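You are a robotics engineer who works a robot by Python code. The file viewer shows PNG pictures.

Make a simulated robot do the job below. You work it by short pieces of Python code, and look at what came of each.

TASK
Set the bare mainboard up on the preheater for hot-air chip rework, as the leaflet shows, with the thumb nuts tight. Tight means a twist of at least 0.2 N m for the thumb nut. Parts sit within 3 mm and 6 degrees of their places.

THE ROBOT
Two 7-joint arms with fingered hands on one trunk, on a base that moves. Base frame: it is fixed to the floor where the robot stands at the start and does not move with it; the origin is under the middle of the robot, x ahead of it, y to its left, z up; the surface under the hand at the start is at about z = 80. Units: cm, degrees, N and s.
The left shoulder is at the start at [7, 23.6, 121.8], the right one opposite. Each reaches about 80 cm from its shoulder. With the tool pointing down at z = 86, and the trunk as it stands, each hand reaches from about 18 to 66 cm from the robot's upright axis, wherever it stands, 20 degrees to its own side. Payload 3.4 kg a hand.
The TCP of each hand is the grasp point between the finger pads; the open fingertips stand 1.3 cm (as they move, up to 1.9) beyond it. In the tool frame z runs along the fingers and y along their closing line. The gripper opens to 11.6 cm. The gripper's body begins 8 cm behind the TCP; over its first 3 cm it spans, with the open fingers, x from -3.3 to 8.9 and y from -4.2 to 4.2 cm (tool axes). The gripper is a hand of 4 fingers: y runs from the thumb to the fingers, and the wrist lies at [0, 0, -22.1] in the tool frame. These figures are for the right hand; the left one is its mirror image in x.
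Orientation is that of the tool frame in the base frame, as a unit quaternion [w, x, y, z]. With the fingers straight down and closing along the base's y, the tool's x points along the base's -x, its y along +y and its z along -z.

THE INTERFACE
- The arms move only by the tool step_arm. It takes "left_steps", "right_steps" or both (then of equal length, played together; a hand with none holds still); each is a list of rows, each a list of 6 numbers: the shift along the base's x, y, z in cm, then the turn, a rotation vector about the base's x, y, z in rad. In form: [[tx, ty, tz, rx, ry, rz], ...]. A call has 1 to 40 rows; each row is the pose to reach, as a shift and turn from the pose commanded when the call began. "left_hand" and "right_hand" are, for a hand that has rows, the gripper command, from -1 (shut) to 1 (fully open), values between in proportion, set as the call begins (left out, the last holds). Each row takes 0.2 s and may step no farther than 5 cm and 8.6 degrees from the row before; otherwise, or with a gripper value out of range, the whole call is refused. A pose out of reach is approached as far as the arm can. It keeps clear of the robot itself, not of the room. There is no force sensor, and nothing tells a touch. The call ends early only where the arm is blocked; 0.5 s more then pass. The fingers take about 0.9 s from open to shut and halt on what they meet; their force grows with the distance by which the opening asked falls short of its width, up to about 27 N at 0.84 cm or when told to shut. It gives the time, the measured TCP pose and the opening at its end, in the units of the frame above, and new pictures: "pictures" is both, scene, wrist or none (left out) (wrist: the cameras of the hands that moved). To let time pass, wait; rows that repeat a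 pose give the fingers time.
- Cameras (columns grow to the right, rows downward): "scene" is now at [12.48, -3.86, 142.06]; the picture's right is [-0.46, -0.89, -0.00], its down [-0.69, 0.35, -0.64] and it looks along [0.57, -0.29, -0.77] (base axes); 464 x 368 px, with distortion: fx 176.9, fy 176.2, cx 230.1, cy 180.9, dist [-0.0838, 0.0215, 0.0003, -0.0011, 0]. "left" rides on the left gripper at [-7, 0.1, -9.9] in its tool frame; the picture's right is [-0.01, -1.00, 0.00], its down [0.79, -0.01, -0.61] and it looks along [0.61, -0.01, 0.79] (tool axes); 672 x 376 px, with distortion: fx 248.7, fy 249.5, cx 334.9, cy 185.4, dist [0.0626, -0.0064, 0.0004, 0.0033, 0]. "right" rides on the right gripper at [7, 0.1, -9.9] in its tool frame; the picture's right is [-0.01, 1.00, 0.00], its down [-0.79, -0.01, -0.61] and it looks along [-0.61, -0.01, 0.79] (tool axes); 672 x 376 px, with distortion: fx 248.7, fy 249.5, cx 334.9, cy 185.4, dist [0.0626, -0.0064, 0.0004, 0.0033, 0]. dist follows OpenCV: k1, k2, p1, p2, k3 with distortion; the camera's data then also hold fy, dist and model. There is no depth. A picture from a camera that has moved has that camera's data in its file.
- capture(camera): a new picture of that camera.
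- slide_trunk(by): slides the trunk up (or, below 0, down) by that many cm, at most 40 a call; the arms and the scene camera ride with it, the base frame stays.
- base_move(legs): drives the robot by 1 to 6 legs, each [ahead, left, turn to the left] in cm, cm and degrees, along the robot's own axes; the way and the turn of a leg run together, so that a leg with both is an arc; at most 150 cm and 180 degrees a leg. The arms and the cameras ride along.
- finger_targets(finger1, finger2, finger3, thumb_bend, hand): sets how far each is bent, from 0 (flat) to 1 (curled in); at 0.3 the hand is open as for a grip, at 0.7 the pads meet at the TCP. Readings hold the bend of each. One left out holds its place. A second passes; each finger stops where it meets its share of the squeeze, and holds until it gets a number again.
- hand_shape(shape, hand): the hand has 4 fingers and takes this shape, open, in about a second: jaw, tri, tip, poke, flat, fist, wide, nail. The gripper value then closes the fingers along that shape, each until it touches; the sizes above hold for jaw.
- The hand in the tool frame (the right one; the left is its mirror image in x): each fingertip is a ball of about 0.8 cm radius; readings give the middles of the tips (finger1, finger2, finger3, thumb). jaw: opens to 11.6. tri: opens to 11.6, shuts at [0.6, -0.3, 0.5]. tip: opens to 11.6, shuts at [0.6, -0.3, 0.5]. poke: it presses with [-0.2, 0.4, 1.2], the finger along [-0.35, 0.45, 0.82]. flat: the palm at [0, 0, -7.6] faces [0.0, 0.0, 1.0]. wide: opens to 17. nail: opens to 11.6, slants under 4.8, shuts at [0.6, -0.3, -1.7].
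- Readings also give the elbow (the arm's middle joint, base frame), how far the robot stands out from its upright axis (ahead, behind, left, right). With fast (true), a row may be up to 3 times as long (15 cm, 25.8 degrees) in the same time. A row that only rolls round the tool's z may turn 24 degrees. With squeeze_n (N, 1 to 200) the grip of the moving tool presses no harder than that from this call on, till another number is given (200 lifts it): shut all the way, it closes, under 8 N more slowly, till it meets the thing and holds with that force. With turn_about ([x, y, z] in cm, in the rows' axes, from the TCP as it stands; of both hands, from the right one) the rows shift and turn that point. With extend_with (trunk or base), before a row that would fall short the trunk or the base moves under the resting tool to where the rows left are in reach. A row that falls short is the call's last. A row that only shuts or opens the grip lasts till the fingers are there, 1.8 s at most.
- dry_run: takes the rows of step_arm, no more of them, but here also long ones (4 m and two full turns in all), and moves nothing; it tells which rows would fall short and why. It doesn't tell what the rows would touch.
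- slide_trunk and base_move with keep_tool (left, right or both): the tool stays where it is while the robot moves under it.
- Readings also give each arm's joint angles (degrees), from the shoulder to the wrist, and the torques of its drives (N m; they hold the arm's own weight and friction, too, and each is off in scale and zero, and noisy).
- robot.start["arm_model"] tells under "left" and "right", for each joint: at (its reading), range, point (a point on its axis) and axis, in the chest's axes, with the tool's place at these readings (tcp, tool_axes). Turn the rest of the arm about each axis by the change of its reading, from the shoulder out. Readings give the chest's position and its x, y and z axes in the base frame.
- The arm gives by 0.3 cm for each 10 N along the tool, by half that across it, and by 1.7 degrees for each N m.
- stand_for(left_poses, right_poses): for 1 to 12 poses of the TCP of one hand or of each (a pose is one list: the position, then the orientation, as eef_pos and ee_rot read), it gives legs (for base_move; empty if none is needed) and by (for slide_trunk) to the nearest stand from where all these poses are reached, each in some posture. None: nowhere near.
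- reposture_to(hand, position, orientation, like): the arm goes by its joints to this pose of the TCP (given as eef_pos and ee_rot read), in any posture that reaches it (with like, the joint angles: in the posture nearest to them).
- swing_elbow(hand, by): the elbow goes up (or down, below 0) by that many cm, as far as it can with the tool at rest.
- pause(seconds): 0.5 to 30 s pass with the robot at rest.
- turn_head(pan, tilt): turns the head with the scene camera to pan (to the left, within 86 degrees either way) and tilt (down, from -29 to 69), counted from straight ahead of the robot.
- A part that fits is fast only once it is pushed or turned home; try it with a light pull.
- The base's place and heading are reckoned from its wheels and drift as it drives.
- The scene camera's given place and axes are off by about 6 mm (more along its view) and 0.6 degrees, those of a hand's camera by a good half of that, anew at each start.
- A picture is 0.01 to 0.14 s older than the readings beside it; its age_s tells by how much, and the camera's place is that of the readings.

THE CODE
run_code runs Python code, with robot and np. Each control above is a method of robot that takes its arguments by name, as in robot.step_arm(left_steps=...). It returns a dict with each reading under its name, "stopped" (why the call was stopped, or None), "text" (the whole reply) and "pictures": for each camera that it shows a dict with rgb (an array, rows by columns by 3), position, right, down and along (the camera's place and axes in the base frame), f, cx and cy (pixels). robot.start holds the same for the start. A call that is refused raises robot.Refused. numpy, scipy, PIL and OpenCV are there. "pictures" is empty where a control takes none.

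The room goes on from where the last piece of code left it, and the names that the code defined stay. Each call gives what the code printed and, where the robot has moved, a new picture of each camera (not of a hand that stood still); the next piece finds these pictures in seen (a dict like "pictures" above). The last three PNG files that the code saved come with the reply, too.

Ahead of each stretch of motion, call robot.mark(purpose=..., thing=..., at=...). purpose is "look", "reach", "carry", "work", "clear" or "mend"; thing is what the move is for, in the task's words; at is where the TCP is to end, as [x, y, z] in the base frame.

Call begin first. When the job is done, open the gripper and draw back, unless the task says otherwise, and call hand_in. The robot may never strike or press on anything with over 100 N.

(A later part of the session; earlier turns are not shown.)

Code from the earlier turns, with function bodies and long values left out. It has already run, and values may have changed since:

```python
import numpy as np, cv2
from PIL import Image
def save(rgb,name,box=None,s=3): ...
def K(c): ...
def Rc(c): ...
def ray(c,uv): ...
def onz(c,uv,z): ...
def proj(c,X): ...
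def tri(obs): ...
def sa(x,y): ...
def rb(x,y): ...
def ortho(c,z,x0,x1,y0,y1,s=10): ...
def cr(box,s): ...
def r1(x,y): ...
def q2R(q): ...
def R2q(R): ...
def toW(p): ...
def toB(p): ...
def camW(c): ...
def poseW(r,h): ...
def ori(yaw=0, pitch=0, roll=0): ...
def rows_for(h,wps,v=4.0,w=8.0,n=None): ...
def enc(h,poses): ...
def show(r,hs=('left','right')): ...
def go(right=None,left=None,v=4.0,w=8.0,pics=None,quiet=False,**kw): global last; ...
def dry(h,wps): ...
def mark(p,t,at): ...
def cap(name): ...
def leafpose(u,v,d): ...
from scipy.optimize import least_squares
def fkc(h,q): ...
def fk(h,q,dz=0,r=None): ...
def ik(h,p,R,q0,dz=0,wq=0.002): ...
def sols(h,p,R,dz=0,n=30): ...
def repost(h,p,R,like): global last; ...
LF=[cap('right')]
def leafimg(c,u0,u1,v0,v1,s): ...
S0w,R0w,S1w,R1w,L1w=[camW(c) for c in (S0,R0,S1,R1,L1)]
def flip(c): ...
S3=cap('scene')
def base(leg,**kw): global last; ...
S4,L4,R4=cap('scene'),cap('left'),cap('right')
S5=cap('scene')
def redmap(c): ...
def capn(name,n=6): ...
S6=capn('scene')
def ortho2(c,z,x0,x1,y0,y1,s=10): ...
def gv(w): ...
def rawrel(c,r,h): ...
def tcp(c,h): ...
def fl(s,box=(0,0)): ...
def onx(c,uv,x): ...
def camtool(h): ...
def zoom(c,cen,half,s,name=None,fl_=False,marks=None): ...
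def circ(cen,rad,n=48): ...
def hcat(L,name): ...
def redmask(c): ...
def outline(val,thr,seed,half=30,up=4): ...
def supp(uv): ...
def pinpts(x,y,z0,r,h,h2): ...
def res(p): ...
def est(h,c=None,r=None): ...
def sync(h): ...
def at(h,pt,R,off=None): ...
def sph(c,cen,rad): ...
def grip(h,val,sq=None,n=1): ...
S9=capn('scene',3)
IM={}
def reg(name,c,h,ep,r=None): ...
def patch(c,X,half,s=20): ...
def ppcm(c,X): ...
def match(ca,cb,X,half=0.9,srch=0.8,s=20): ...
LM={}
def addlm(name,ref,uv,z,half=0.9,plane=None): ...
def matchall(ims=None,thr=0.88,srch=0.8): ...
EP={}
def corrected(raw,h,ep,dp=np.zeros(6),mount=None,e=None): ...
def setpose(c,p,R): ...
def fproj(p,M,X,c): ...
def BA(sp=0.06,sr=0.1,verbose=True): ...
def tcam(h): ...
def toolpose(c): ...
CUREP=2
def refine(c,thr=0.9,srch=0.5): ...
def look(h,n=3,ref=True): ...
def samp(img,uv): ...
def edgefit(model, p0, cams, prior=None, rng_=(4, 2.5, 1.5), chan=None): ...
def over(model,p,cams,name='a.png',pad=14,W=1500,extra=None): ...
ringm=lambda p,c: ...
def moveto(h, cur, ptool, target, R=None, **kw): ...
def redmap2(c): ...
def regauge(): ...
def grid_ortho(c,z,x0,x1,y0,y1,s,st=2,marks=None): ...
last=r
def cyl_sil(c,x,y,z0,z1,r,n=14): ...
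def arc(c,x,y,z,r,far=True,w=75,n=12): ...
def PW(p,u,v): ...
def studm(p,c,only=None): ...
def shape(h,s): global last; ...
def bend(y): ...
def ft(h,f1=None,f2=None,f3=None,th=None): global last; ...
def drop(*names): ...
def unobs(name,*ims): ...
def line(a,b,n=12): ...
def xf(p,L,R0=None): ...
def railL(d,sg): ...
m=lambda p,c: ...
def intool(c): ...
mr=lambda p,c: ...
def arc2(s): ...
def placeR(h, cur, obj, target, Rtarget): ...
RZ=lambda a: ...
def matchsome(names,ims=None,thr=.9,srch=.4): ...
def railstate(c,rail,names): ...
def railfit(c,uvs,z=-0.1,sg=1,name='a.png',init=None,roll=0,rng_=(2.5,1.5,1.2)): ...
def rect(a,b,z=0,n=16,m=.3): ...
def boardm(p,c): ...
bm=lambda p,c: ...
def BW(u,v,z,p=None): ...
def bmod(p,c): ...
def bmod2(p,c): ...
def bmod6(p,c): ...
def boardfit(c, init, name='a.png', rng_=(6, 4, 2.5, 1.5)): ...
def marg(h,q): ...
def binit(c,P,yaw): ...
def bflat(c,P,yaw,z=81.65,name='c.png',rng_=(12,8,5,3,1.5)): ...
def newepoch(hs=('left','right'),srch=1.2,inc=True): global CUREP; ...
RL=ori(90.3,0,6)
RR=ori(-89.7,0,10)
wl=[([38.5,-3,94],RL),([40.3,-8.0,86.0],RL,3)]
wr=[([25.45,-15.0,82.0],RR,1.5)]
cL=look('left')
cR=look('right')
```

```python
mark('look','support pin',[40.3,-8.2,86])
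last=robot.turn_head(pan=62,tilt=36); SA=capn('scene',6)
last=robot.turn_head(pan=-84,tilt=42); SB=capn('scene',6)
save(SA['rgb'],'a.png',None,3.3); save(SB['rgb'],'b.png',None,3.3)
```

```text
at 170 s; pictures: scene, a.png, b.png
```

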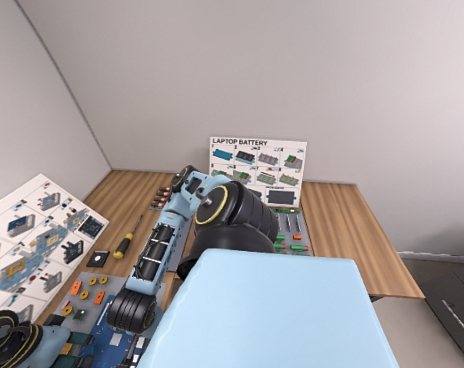

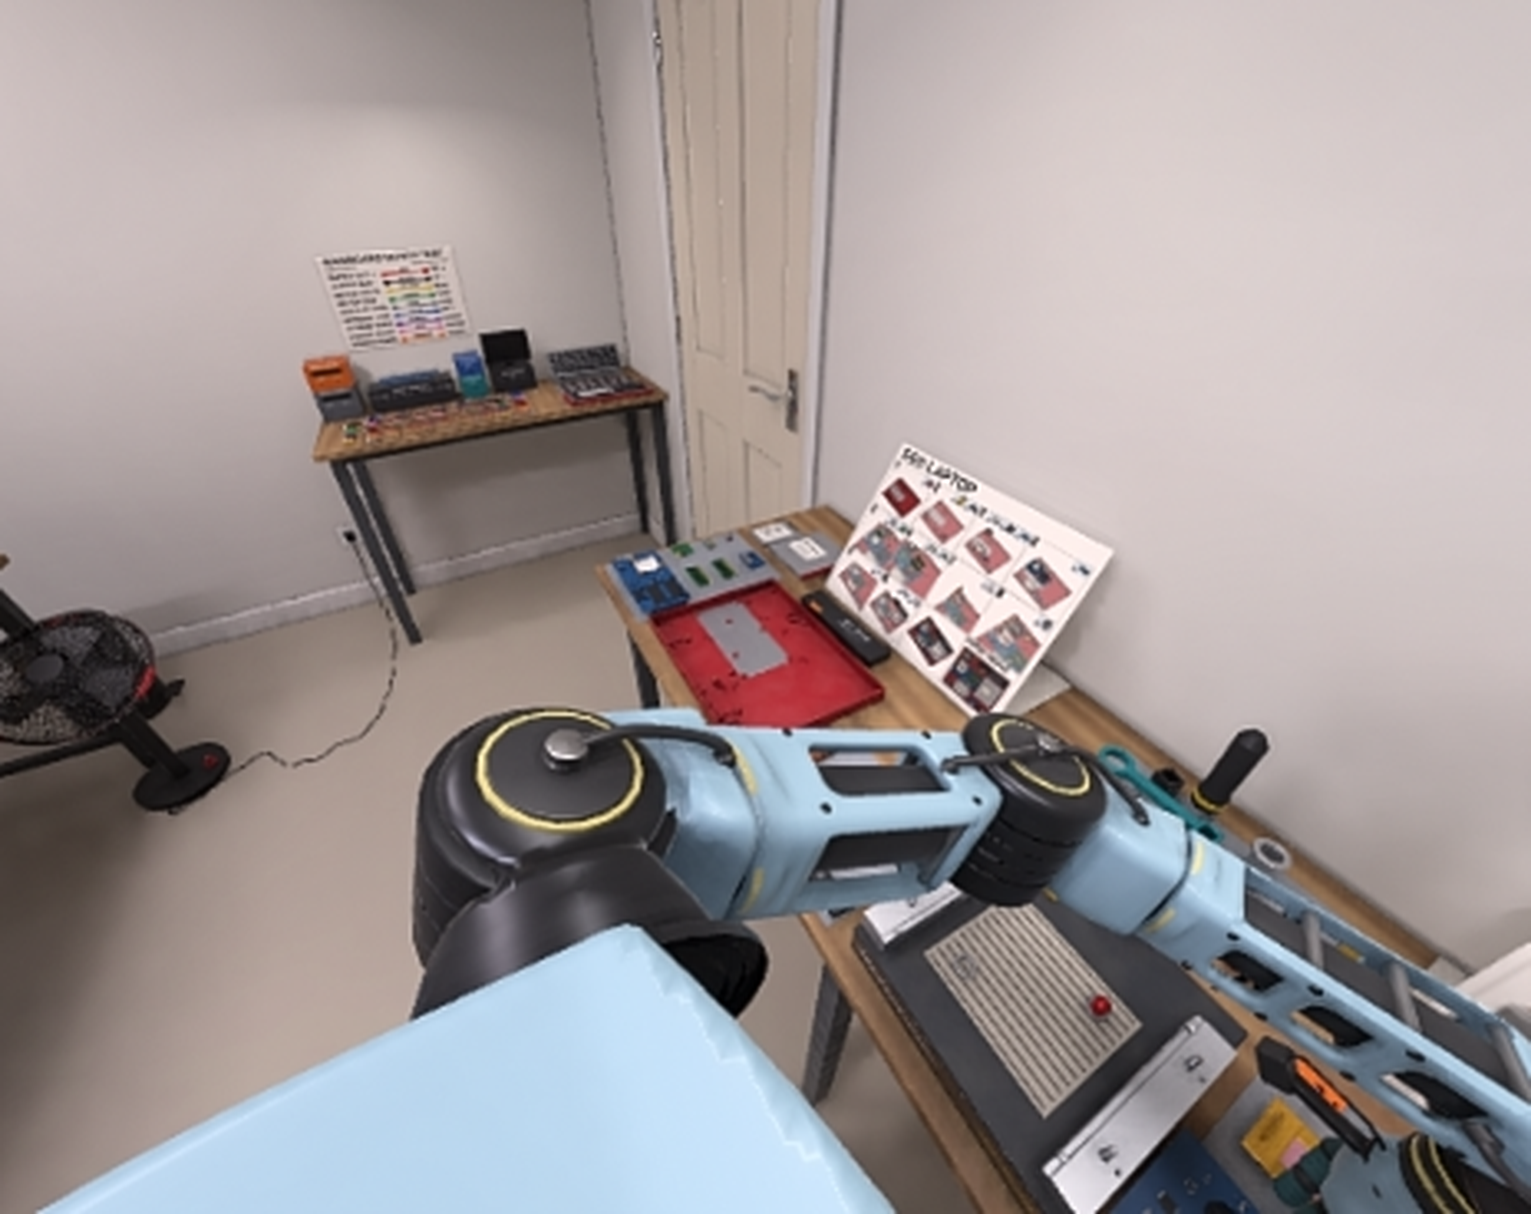

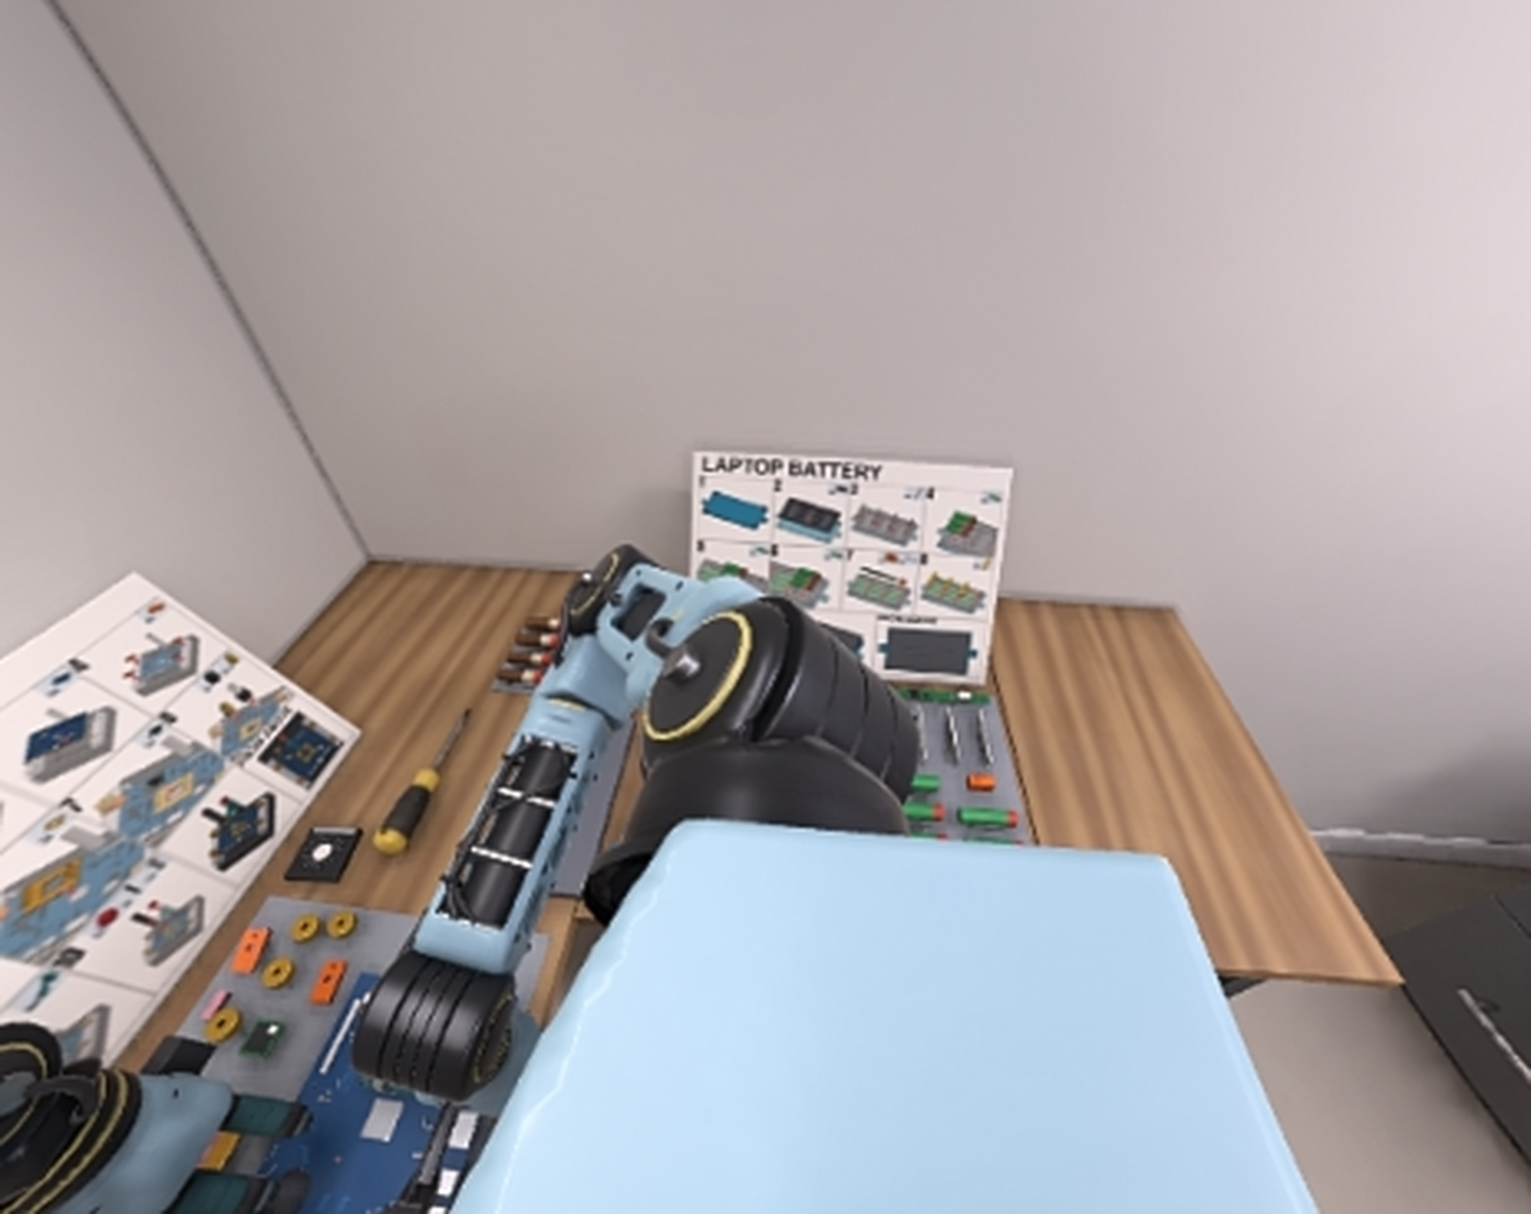

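```python
L=[grid_ortho(IM[k],80.5,-40,30,-70,-20,9,10) for k in ('R_58','R_8','R_5')]
hcat(L,'a.png')
save(flip(IM['R_8']),'b.png',None,2.2)
save(flip(IM['R_58']),'c.png',None,2.2)
```

```text
at 170 s; pictures: a.png, b.png, c.png
```

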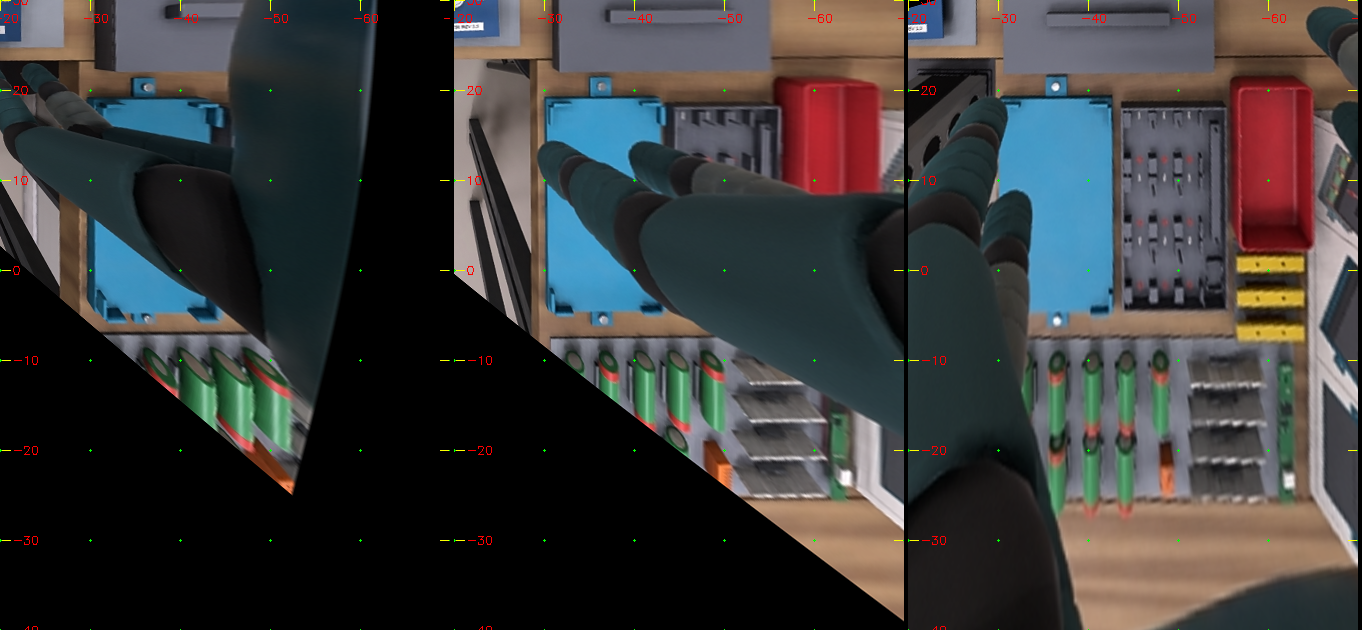

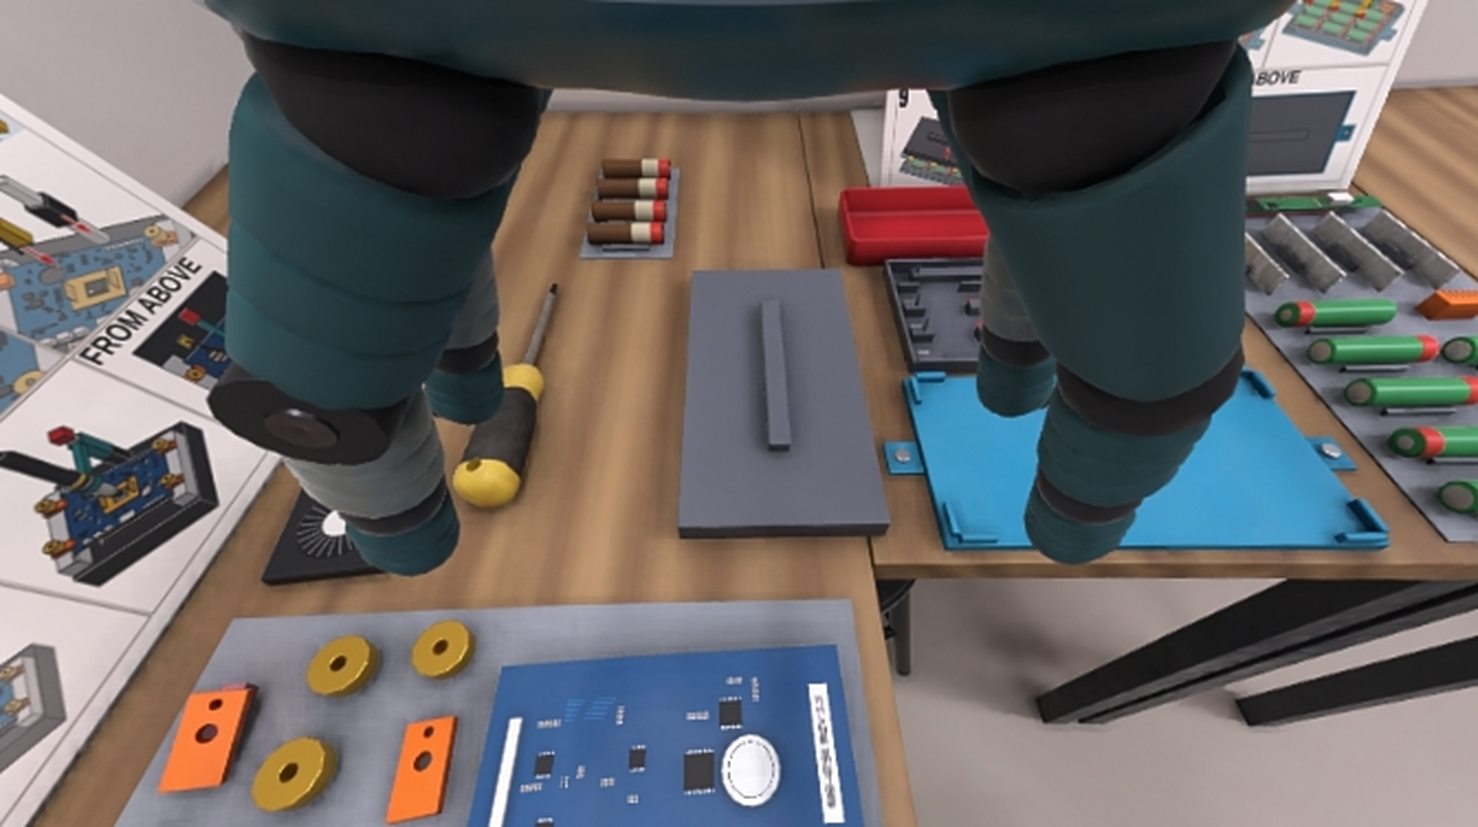

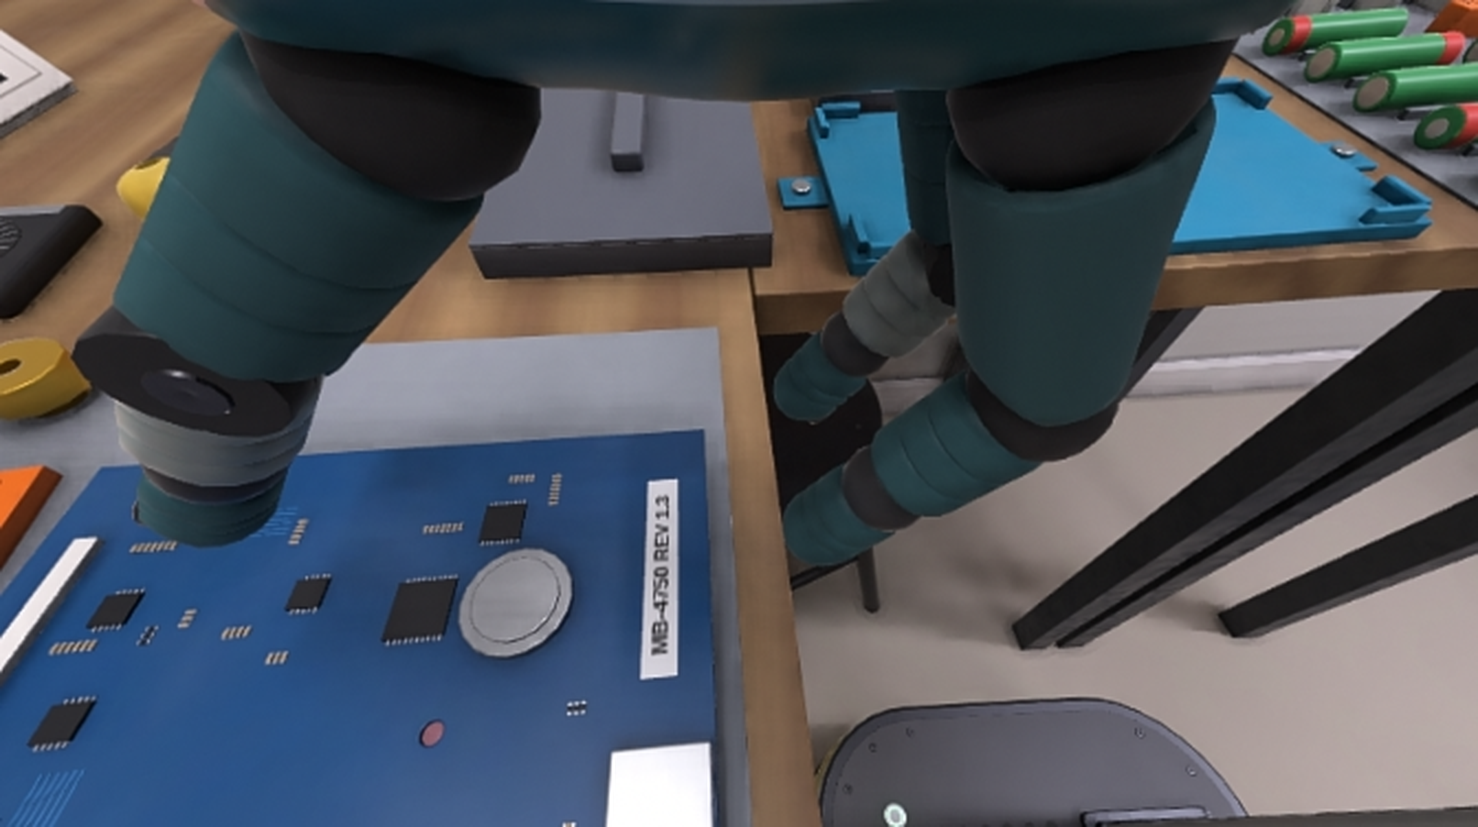

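```python
from scipy import ndimage as ndi
allc=dict(IM); allc.update({'SA':SA,'SB':SB,'S0w':S0w,'S1w':S1w,'S3':S3,'S4':S4,'S5':S5,'S6':S6,'S9':S9,'LF0':LF[0],'LF1':LF[1],'LF2':LF[2]})
cand=[]
for k,c_ in allc.items():
    a=cv2.GaussianBlur(c_['rgb'].astype(np.float32),(0,0),0.5)+4
    m=(a[...,0]/a[...,1]>1.85)&(a[...,2]/a[...,1]>0.8)&(a[...,0]>35)
    lab,n=ndi.label(m)
    for i,sl in enumerate(ndi.find_objects(lab)):
        mm=lab[sl]==i+1; ar=mm.sum()
        if ar<2: continue
        yy,xx=np.nonzero(mm); uv=np.array([xx.mean()+sl[1].start,yy.mean()+sl[0].start])
        X=onz(c_,uv,81.0)[0]; d=np.linalg.norm(X-c_['position'])
        if (X-c_['position'])@c_['along']<0 or d>200: X=np.array([999,999,0.]); d=100
        A=ar*(d/c_['f'])**2
        if A<14: cand.append((k,uv,X,A,ar))
# keep the best view of each place
cand.sort(key=lambda t:-t[4]); kept=[]
for t in cand:
    X=t[2]
    if 20<X[0]<56 and 49<X[1]<88: continue          # red chassis
    if t[3]<0.35: continue
    if any(np.linalg.norm(X[:2]-q[2][:2])<2.5 for q in kept) and X[0]<900: continue
    kept.append(t)
print(len(cand),len(kept))
tiles=[]
for k,uv,X,A,ar in kept[:120]:
    r=int(max(12,2.5*np.sqrt(ar))); im=Image.fromarray(allc[k]['rgb']).crop((int(uv[0]-r),int(uv[1]-r),int(uv[0]+r),int(uv[1]+r))).resize((120,120),Image.BICUBIC); t=np.array(im)
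    cv2.putText(t,'%s %d,%d'%(k,X[0],X[1]),(1,10),0,.36,(255,255,0),1); tiles.append(t)
while len(tiles)%12: tiles.append(np.zeros((120,120,3),np.uint8))
Image.fromarray(np.concatenate([np.concatenate(tiles[i:i+12],1) for i in range(0,len(tiles),12)],0)).save('a.png')
```

```text
401 133
at 170 s; pictures: a.png
```

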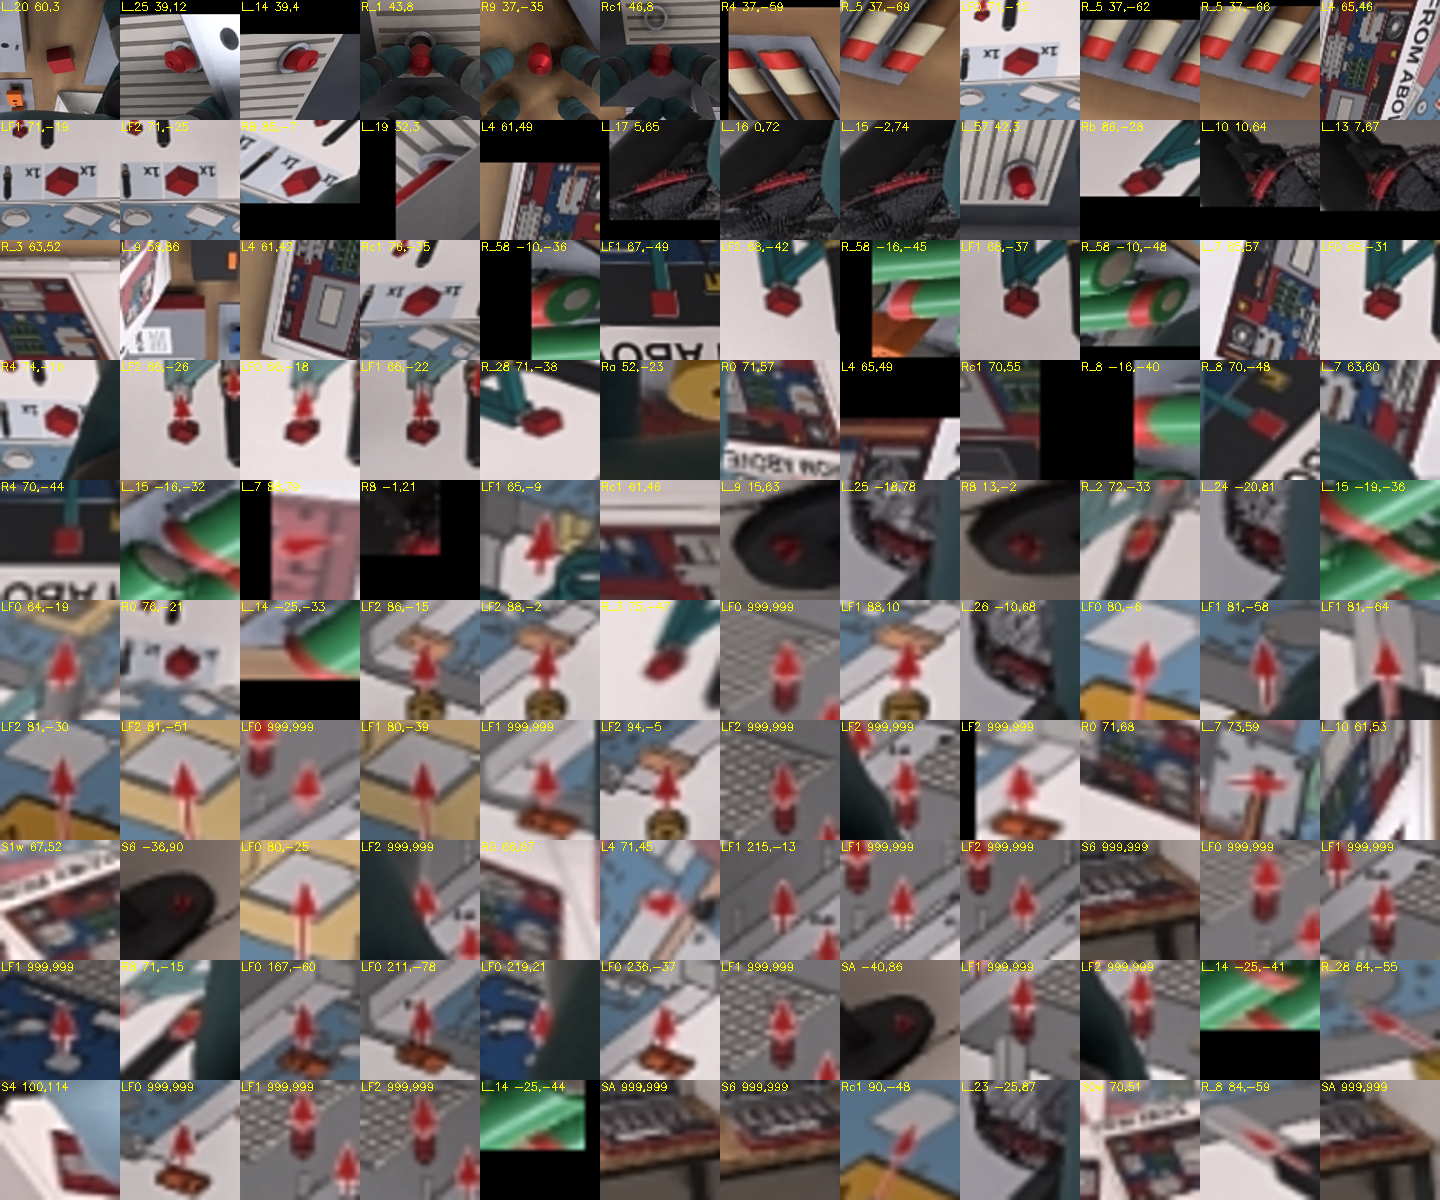

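```python
x0,x1,y0,y1,s_=-110,85,-95,130,5
acc=np.zeros((int((x1-x0)*s_),int((y1-y0)*s_),3),np.uint8); best=np.zeros(acc.shape[:2])
xs=x1-np.arange(acc.shape[0])/s_; ys=y1-np.arange(acc.shape[1])/s_
XX,YY=np.meshgrid(xs,ys,indexing='ij'); G3=np.stack([XX,YY,np.zeros_like(XX)],-1)
for k,c_ in allc.items():
    if k in('S3','S4','S5','S6','S9') and False: continue
    d=G3-c_['position']; z=d@c_['along']; ok=z>0.35*np.linalg.norm(d,axis=-1)
    t=(c_['position'][2]-78)/c_['position'][2]; P=c_['position']+d*t; t2=(c_['position'][2]-80)/c_['position'][2]; P2=c_['position']+d*t2
    for Q in (P,P2):
        ok&=~((Q[...,0]>23)&(Q[...,1]<118)); ok&=~((Q[...,1]<-28)&(Q[...,0]>-58))
    if ok.sum()==0: continue
    uv=np.full(XX.shape+(2,),-99,np.float32); uv[ok]=proj(c_,G3[ok]); H,W_=c_['rgb'].shape[:2]
    ok&=(uv[...,0]>1)&(uv[...,0]<W_-2)&(uv[...,1]>1)&(uv[...,1]<H-2)
    im=cv2.remap(c_['rgb'],uv[...,0],uv[...,1],cv2.INTER_CUBIC); a=im.astype(float)+3
    fl_=(a[...,0]/a[...,2]>1.02)&(a[...,0]/a[...,2]<1.45)&(a[...,0]/a[...,1]>1.02)&(a[...,0]>70)
    fl_=ndi.binary_closing(fl_&ok,iterations=10); fl_=ndi.binary_opening(fl_,iterations=3)
    q=c_['f']/np.linalg.norm(d,axis=-1)*fl_*ok
    u=q>best; acc[u]=im[u]; best[u]=q[u]
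for x in range(-100,81,20): cv2.putText(acc,str(x),(2,int((x1-x)*s_)),0,.4,(255,255,0),1)
for y in range(-80,121,20): cv2.putText(acc,str(y),(int((y1-y)*s_),12),0,.4,(255,255,0),1)
Image.fromarray(acc).save('a.png')
```

```text
at 170 s; pictures: a.png
```

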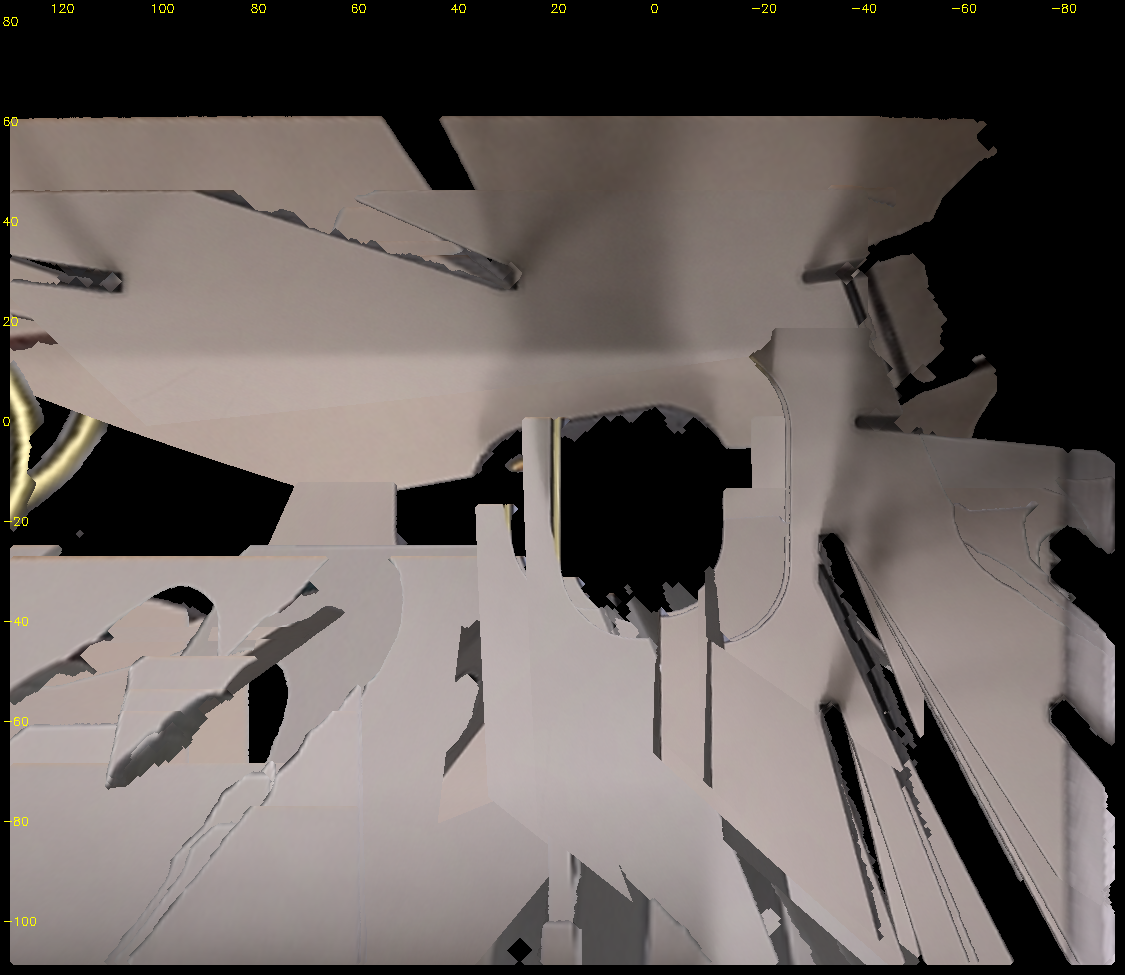

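```python
save(IM['L_14']['rgb'][::-1,::-1],'a.png',None,2.2)
a=zoom(SA,(225,180),(50,36),8); b=zoom(SA,(148,118),(62,30),8); hcat([a,b],'b.png')
save(IM['L_9']['rgb'][::-1,::-1],'c.png',None,2.2)
```

```text
at 170 s; pictures: a.png, b.png, c.png
```

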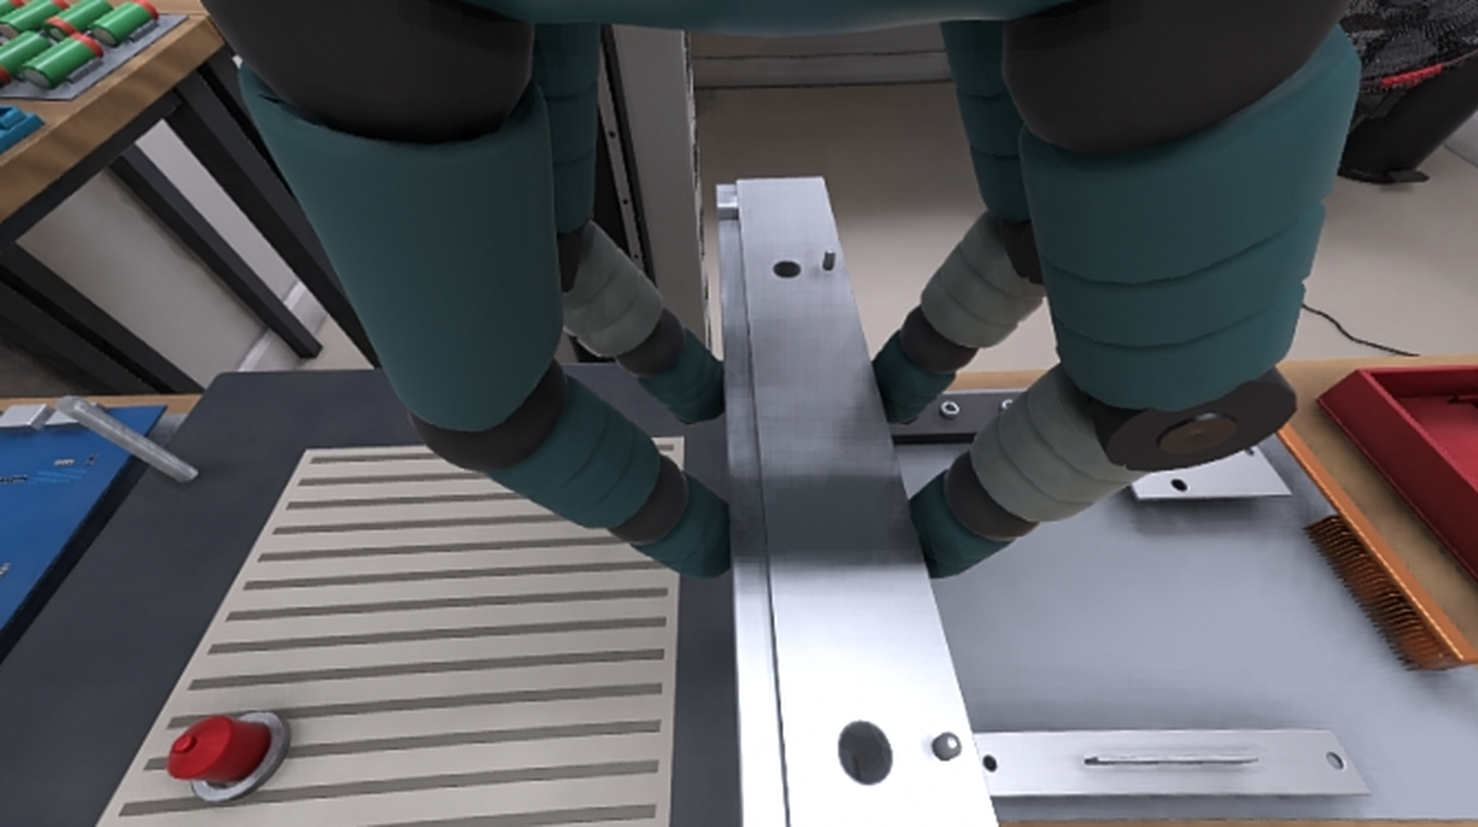

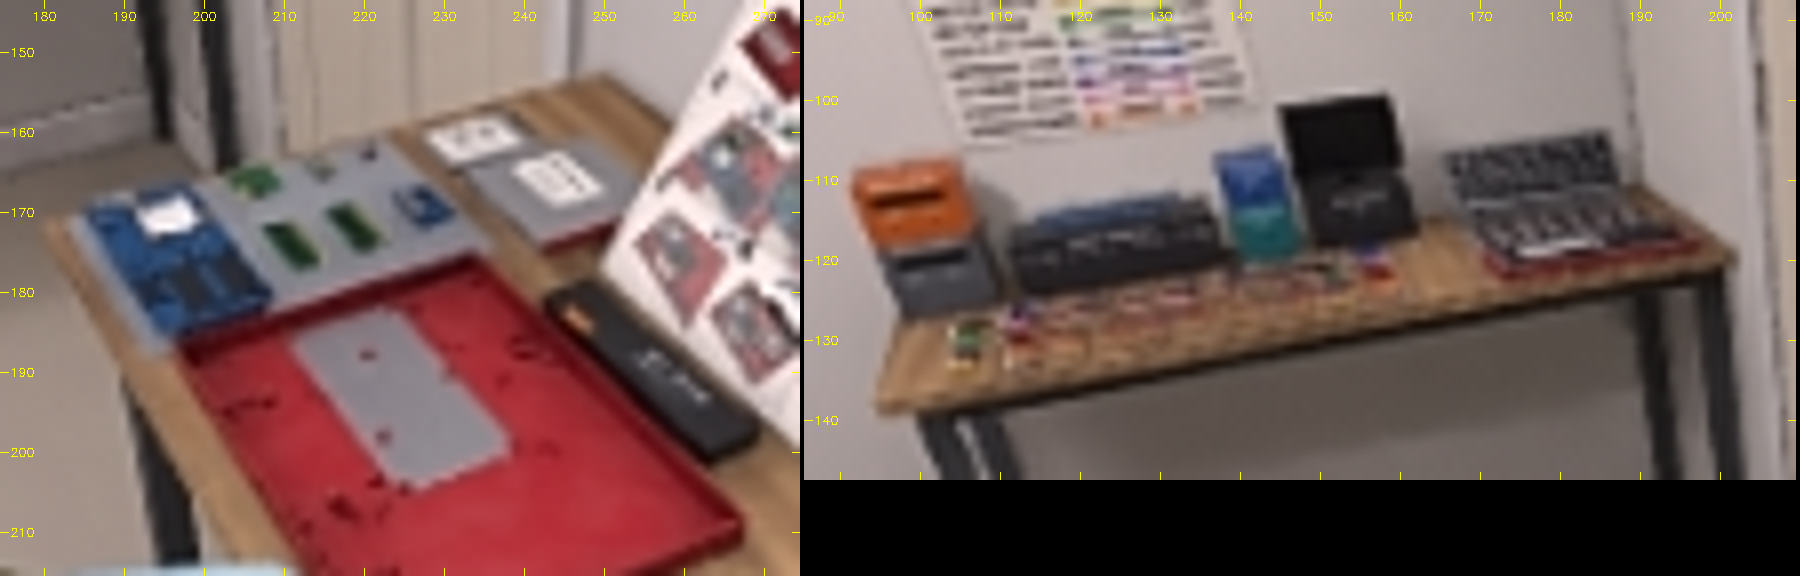

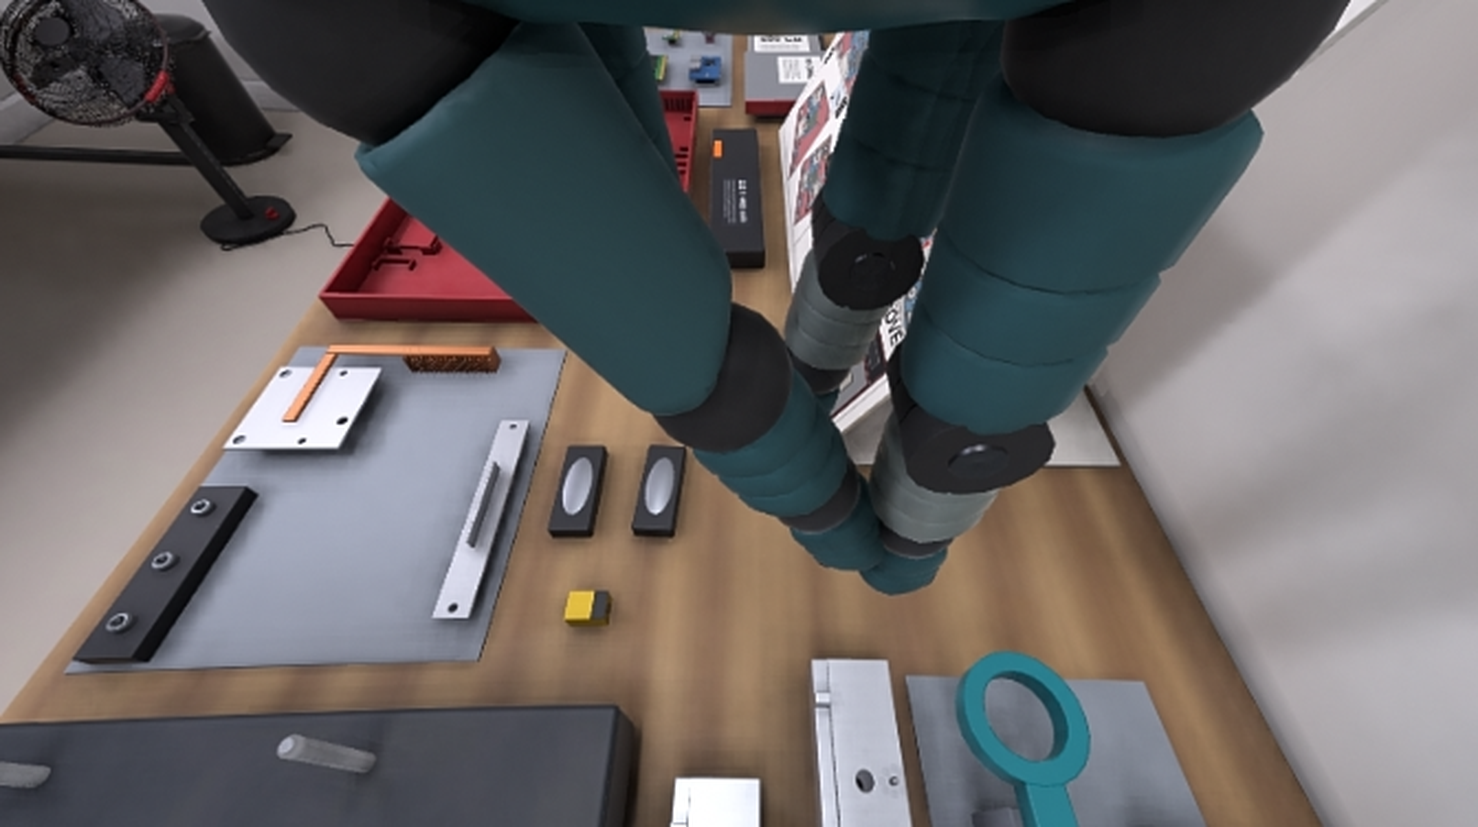

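```python
ks=['L2','L4','L5','L_9','L_13','L_18','L_22','Rc1','R_3','R1']
T=[]
for k in ks:
    a=grid_ortho(IM[k],80.5,60,82,-10,34,16,4); cv2.putText(a,k,(300,40),0,.7,(255,0,255),2); T.append(a)
Image.fromarray(np.concatenate([np.concatenate(T[i:i+2],1) for i in range(0,6,2)],0)).save('a.png')
Image.fromarray(np.concatenate([np.concatenate(T[i:i+2],1) for i in range(6,10,2)],0)).save('b.png')
```

```text
at 170 s; pictures: a.png, b.png
```

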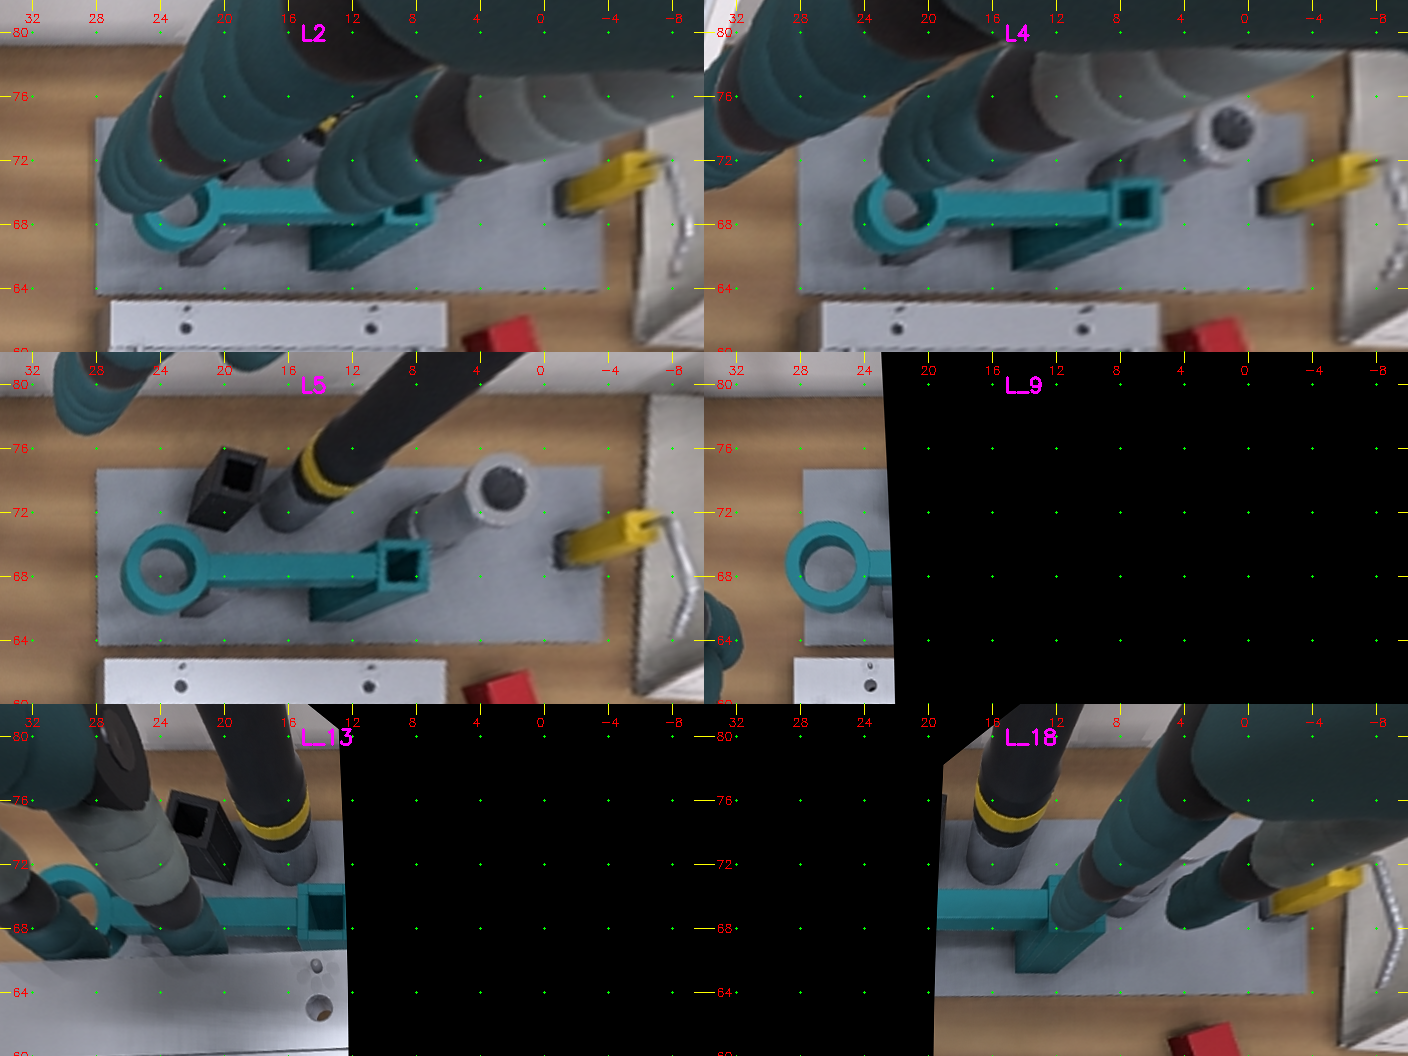

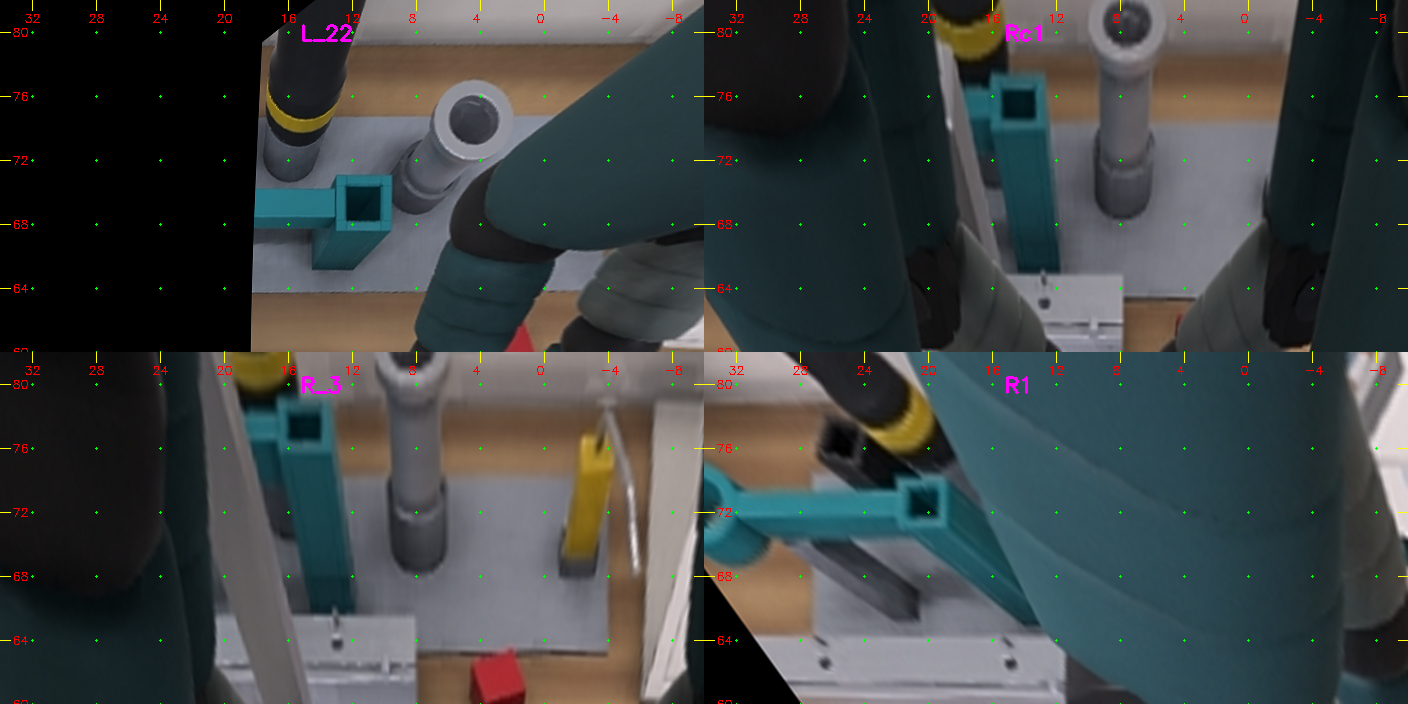

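```python
def enh(a):
    g=a[...,0].astype(np.float32); b=cv2.GaussianBlur(g,(0,0),40); o=np.clip(128+(g-b)*3,0,255).astype(np.uint8); return np.dstack([o]*3)
a=ortho2(IM['L_7'],80.5,22,60,46,90,24); Image.fromarray(a).save('a.png')
b=ortho2(IM['R_5'],80.5,-2,26,-68,-52,28); b2=ortho2(IM['R_8'],80.5,-2,26,-68,-52,28); hcat([b,enh(b),b2],'b.png')
```

```text
at 170 s; pictures: a.png, b.png
```

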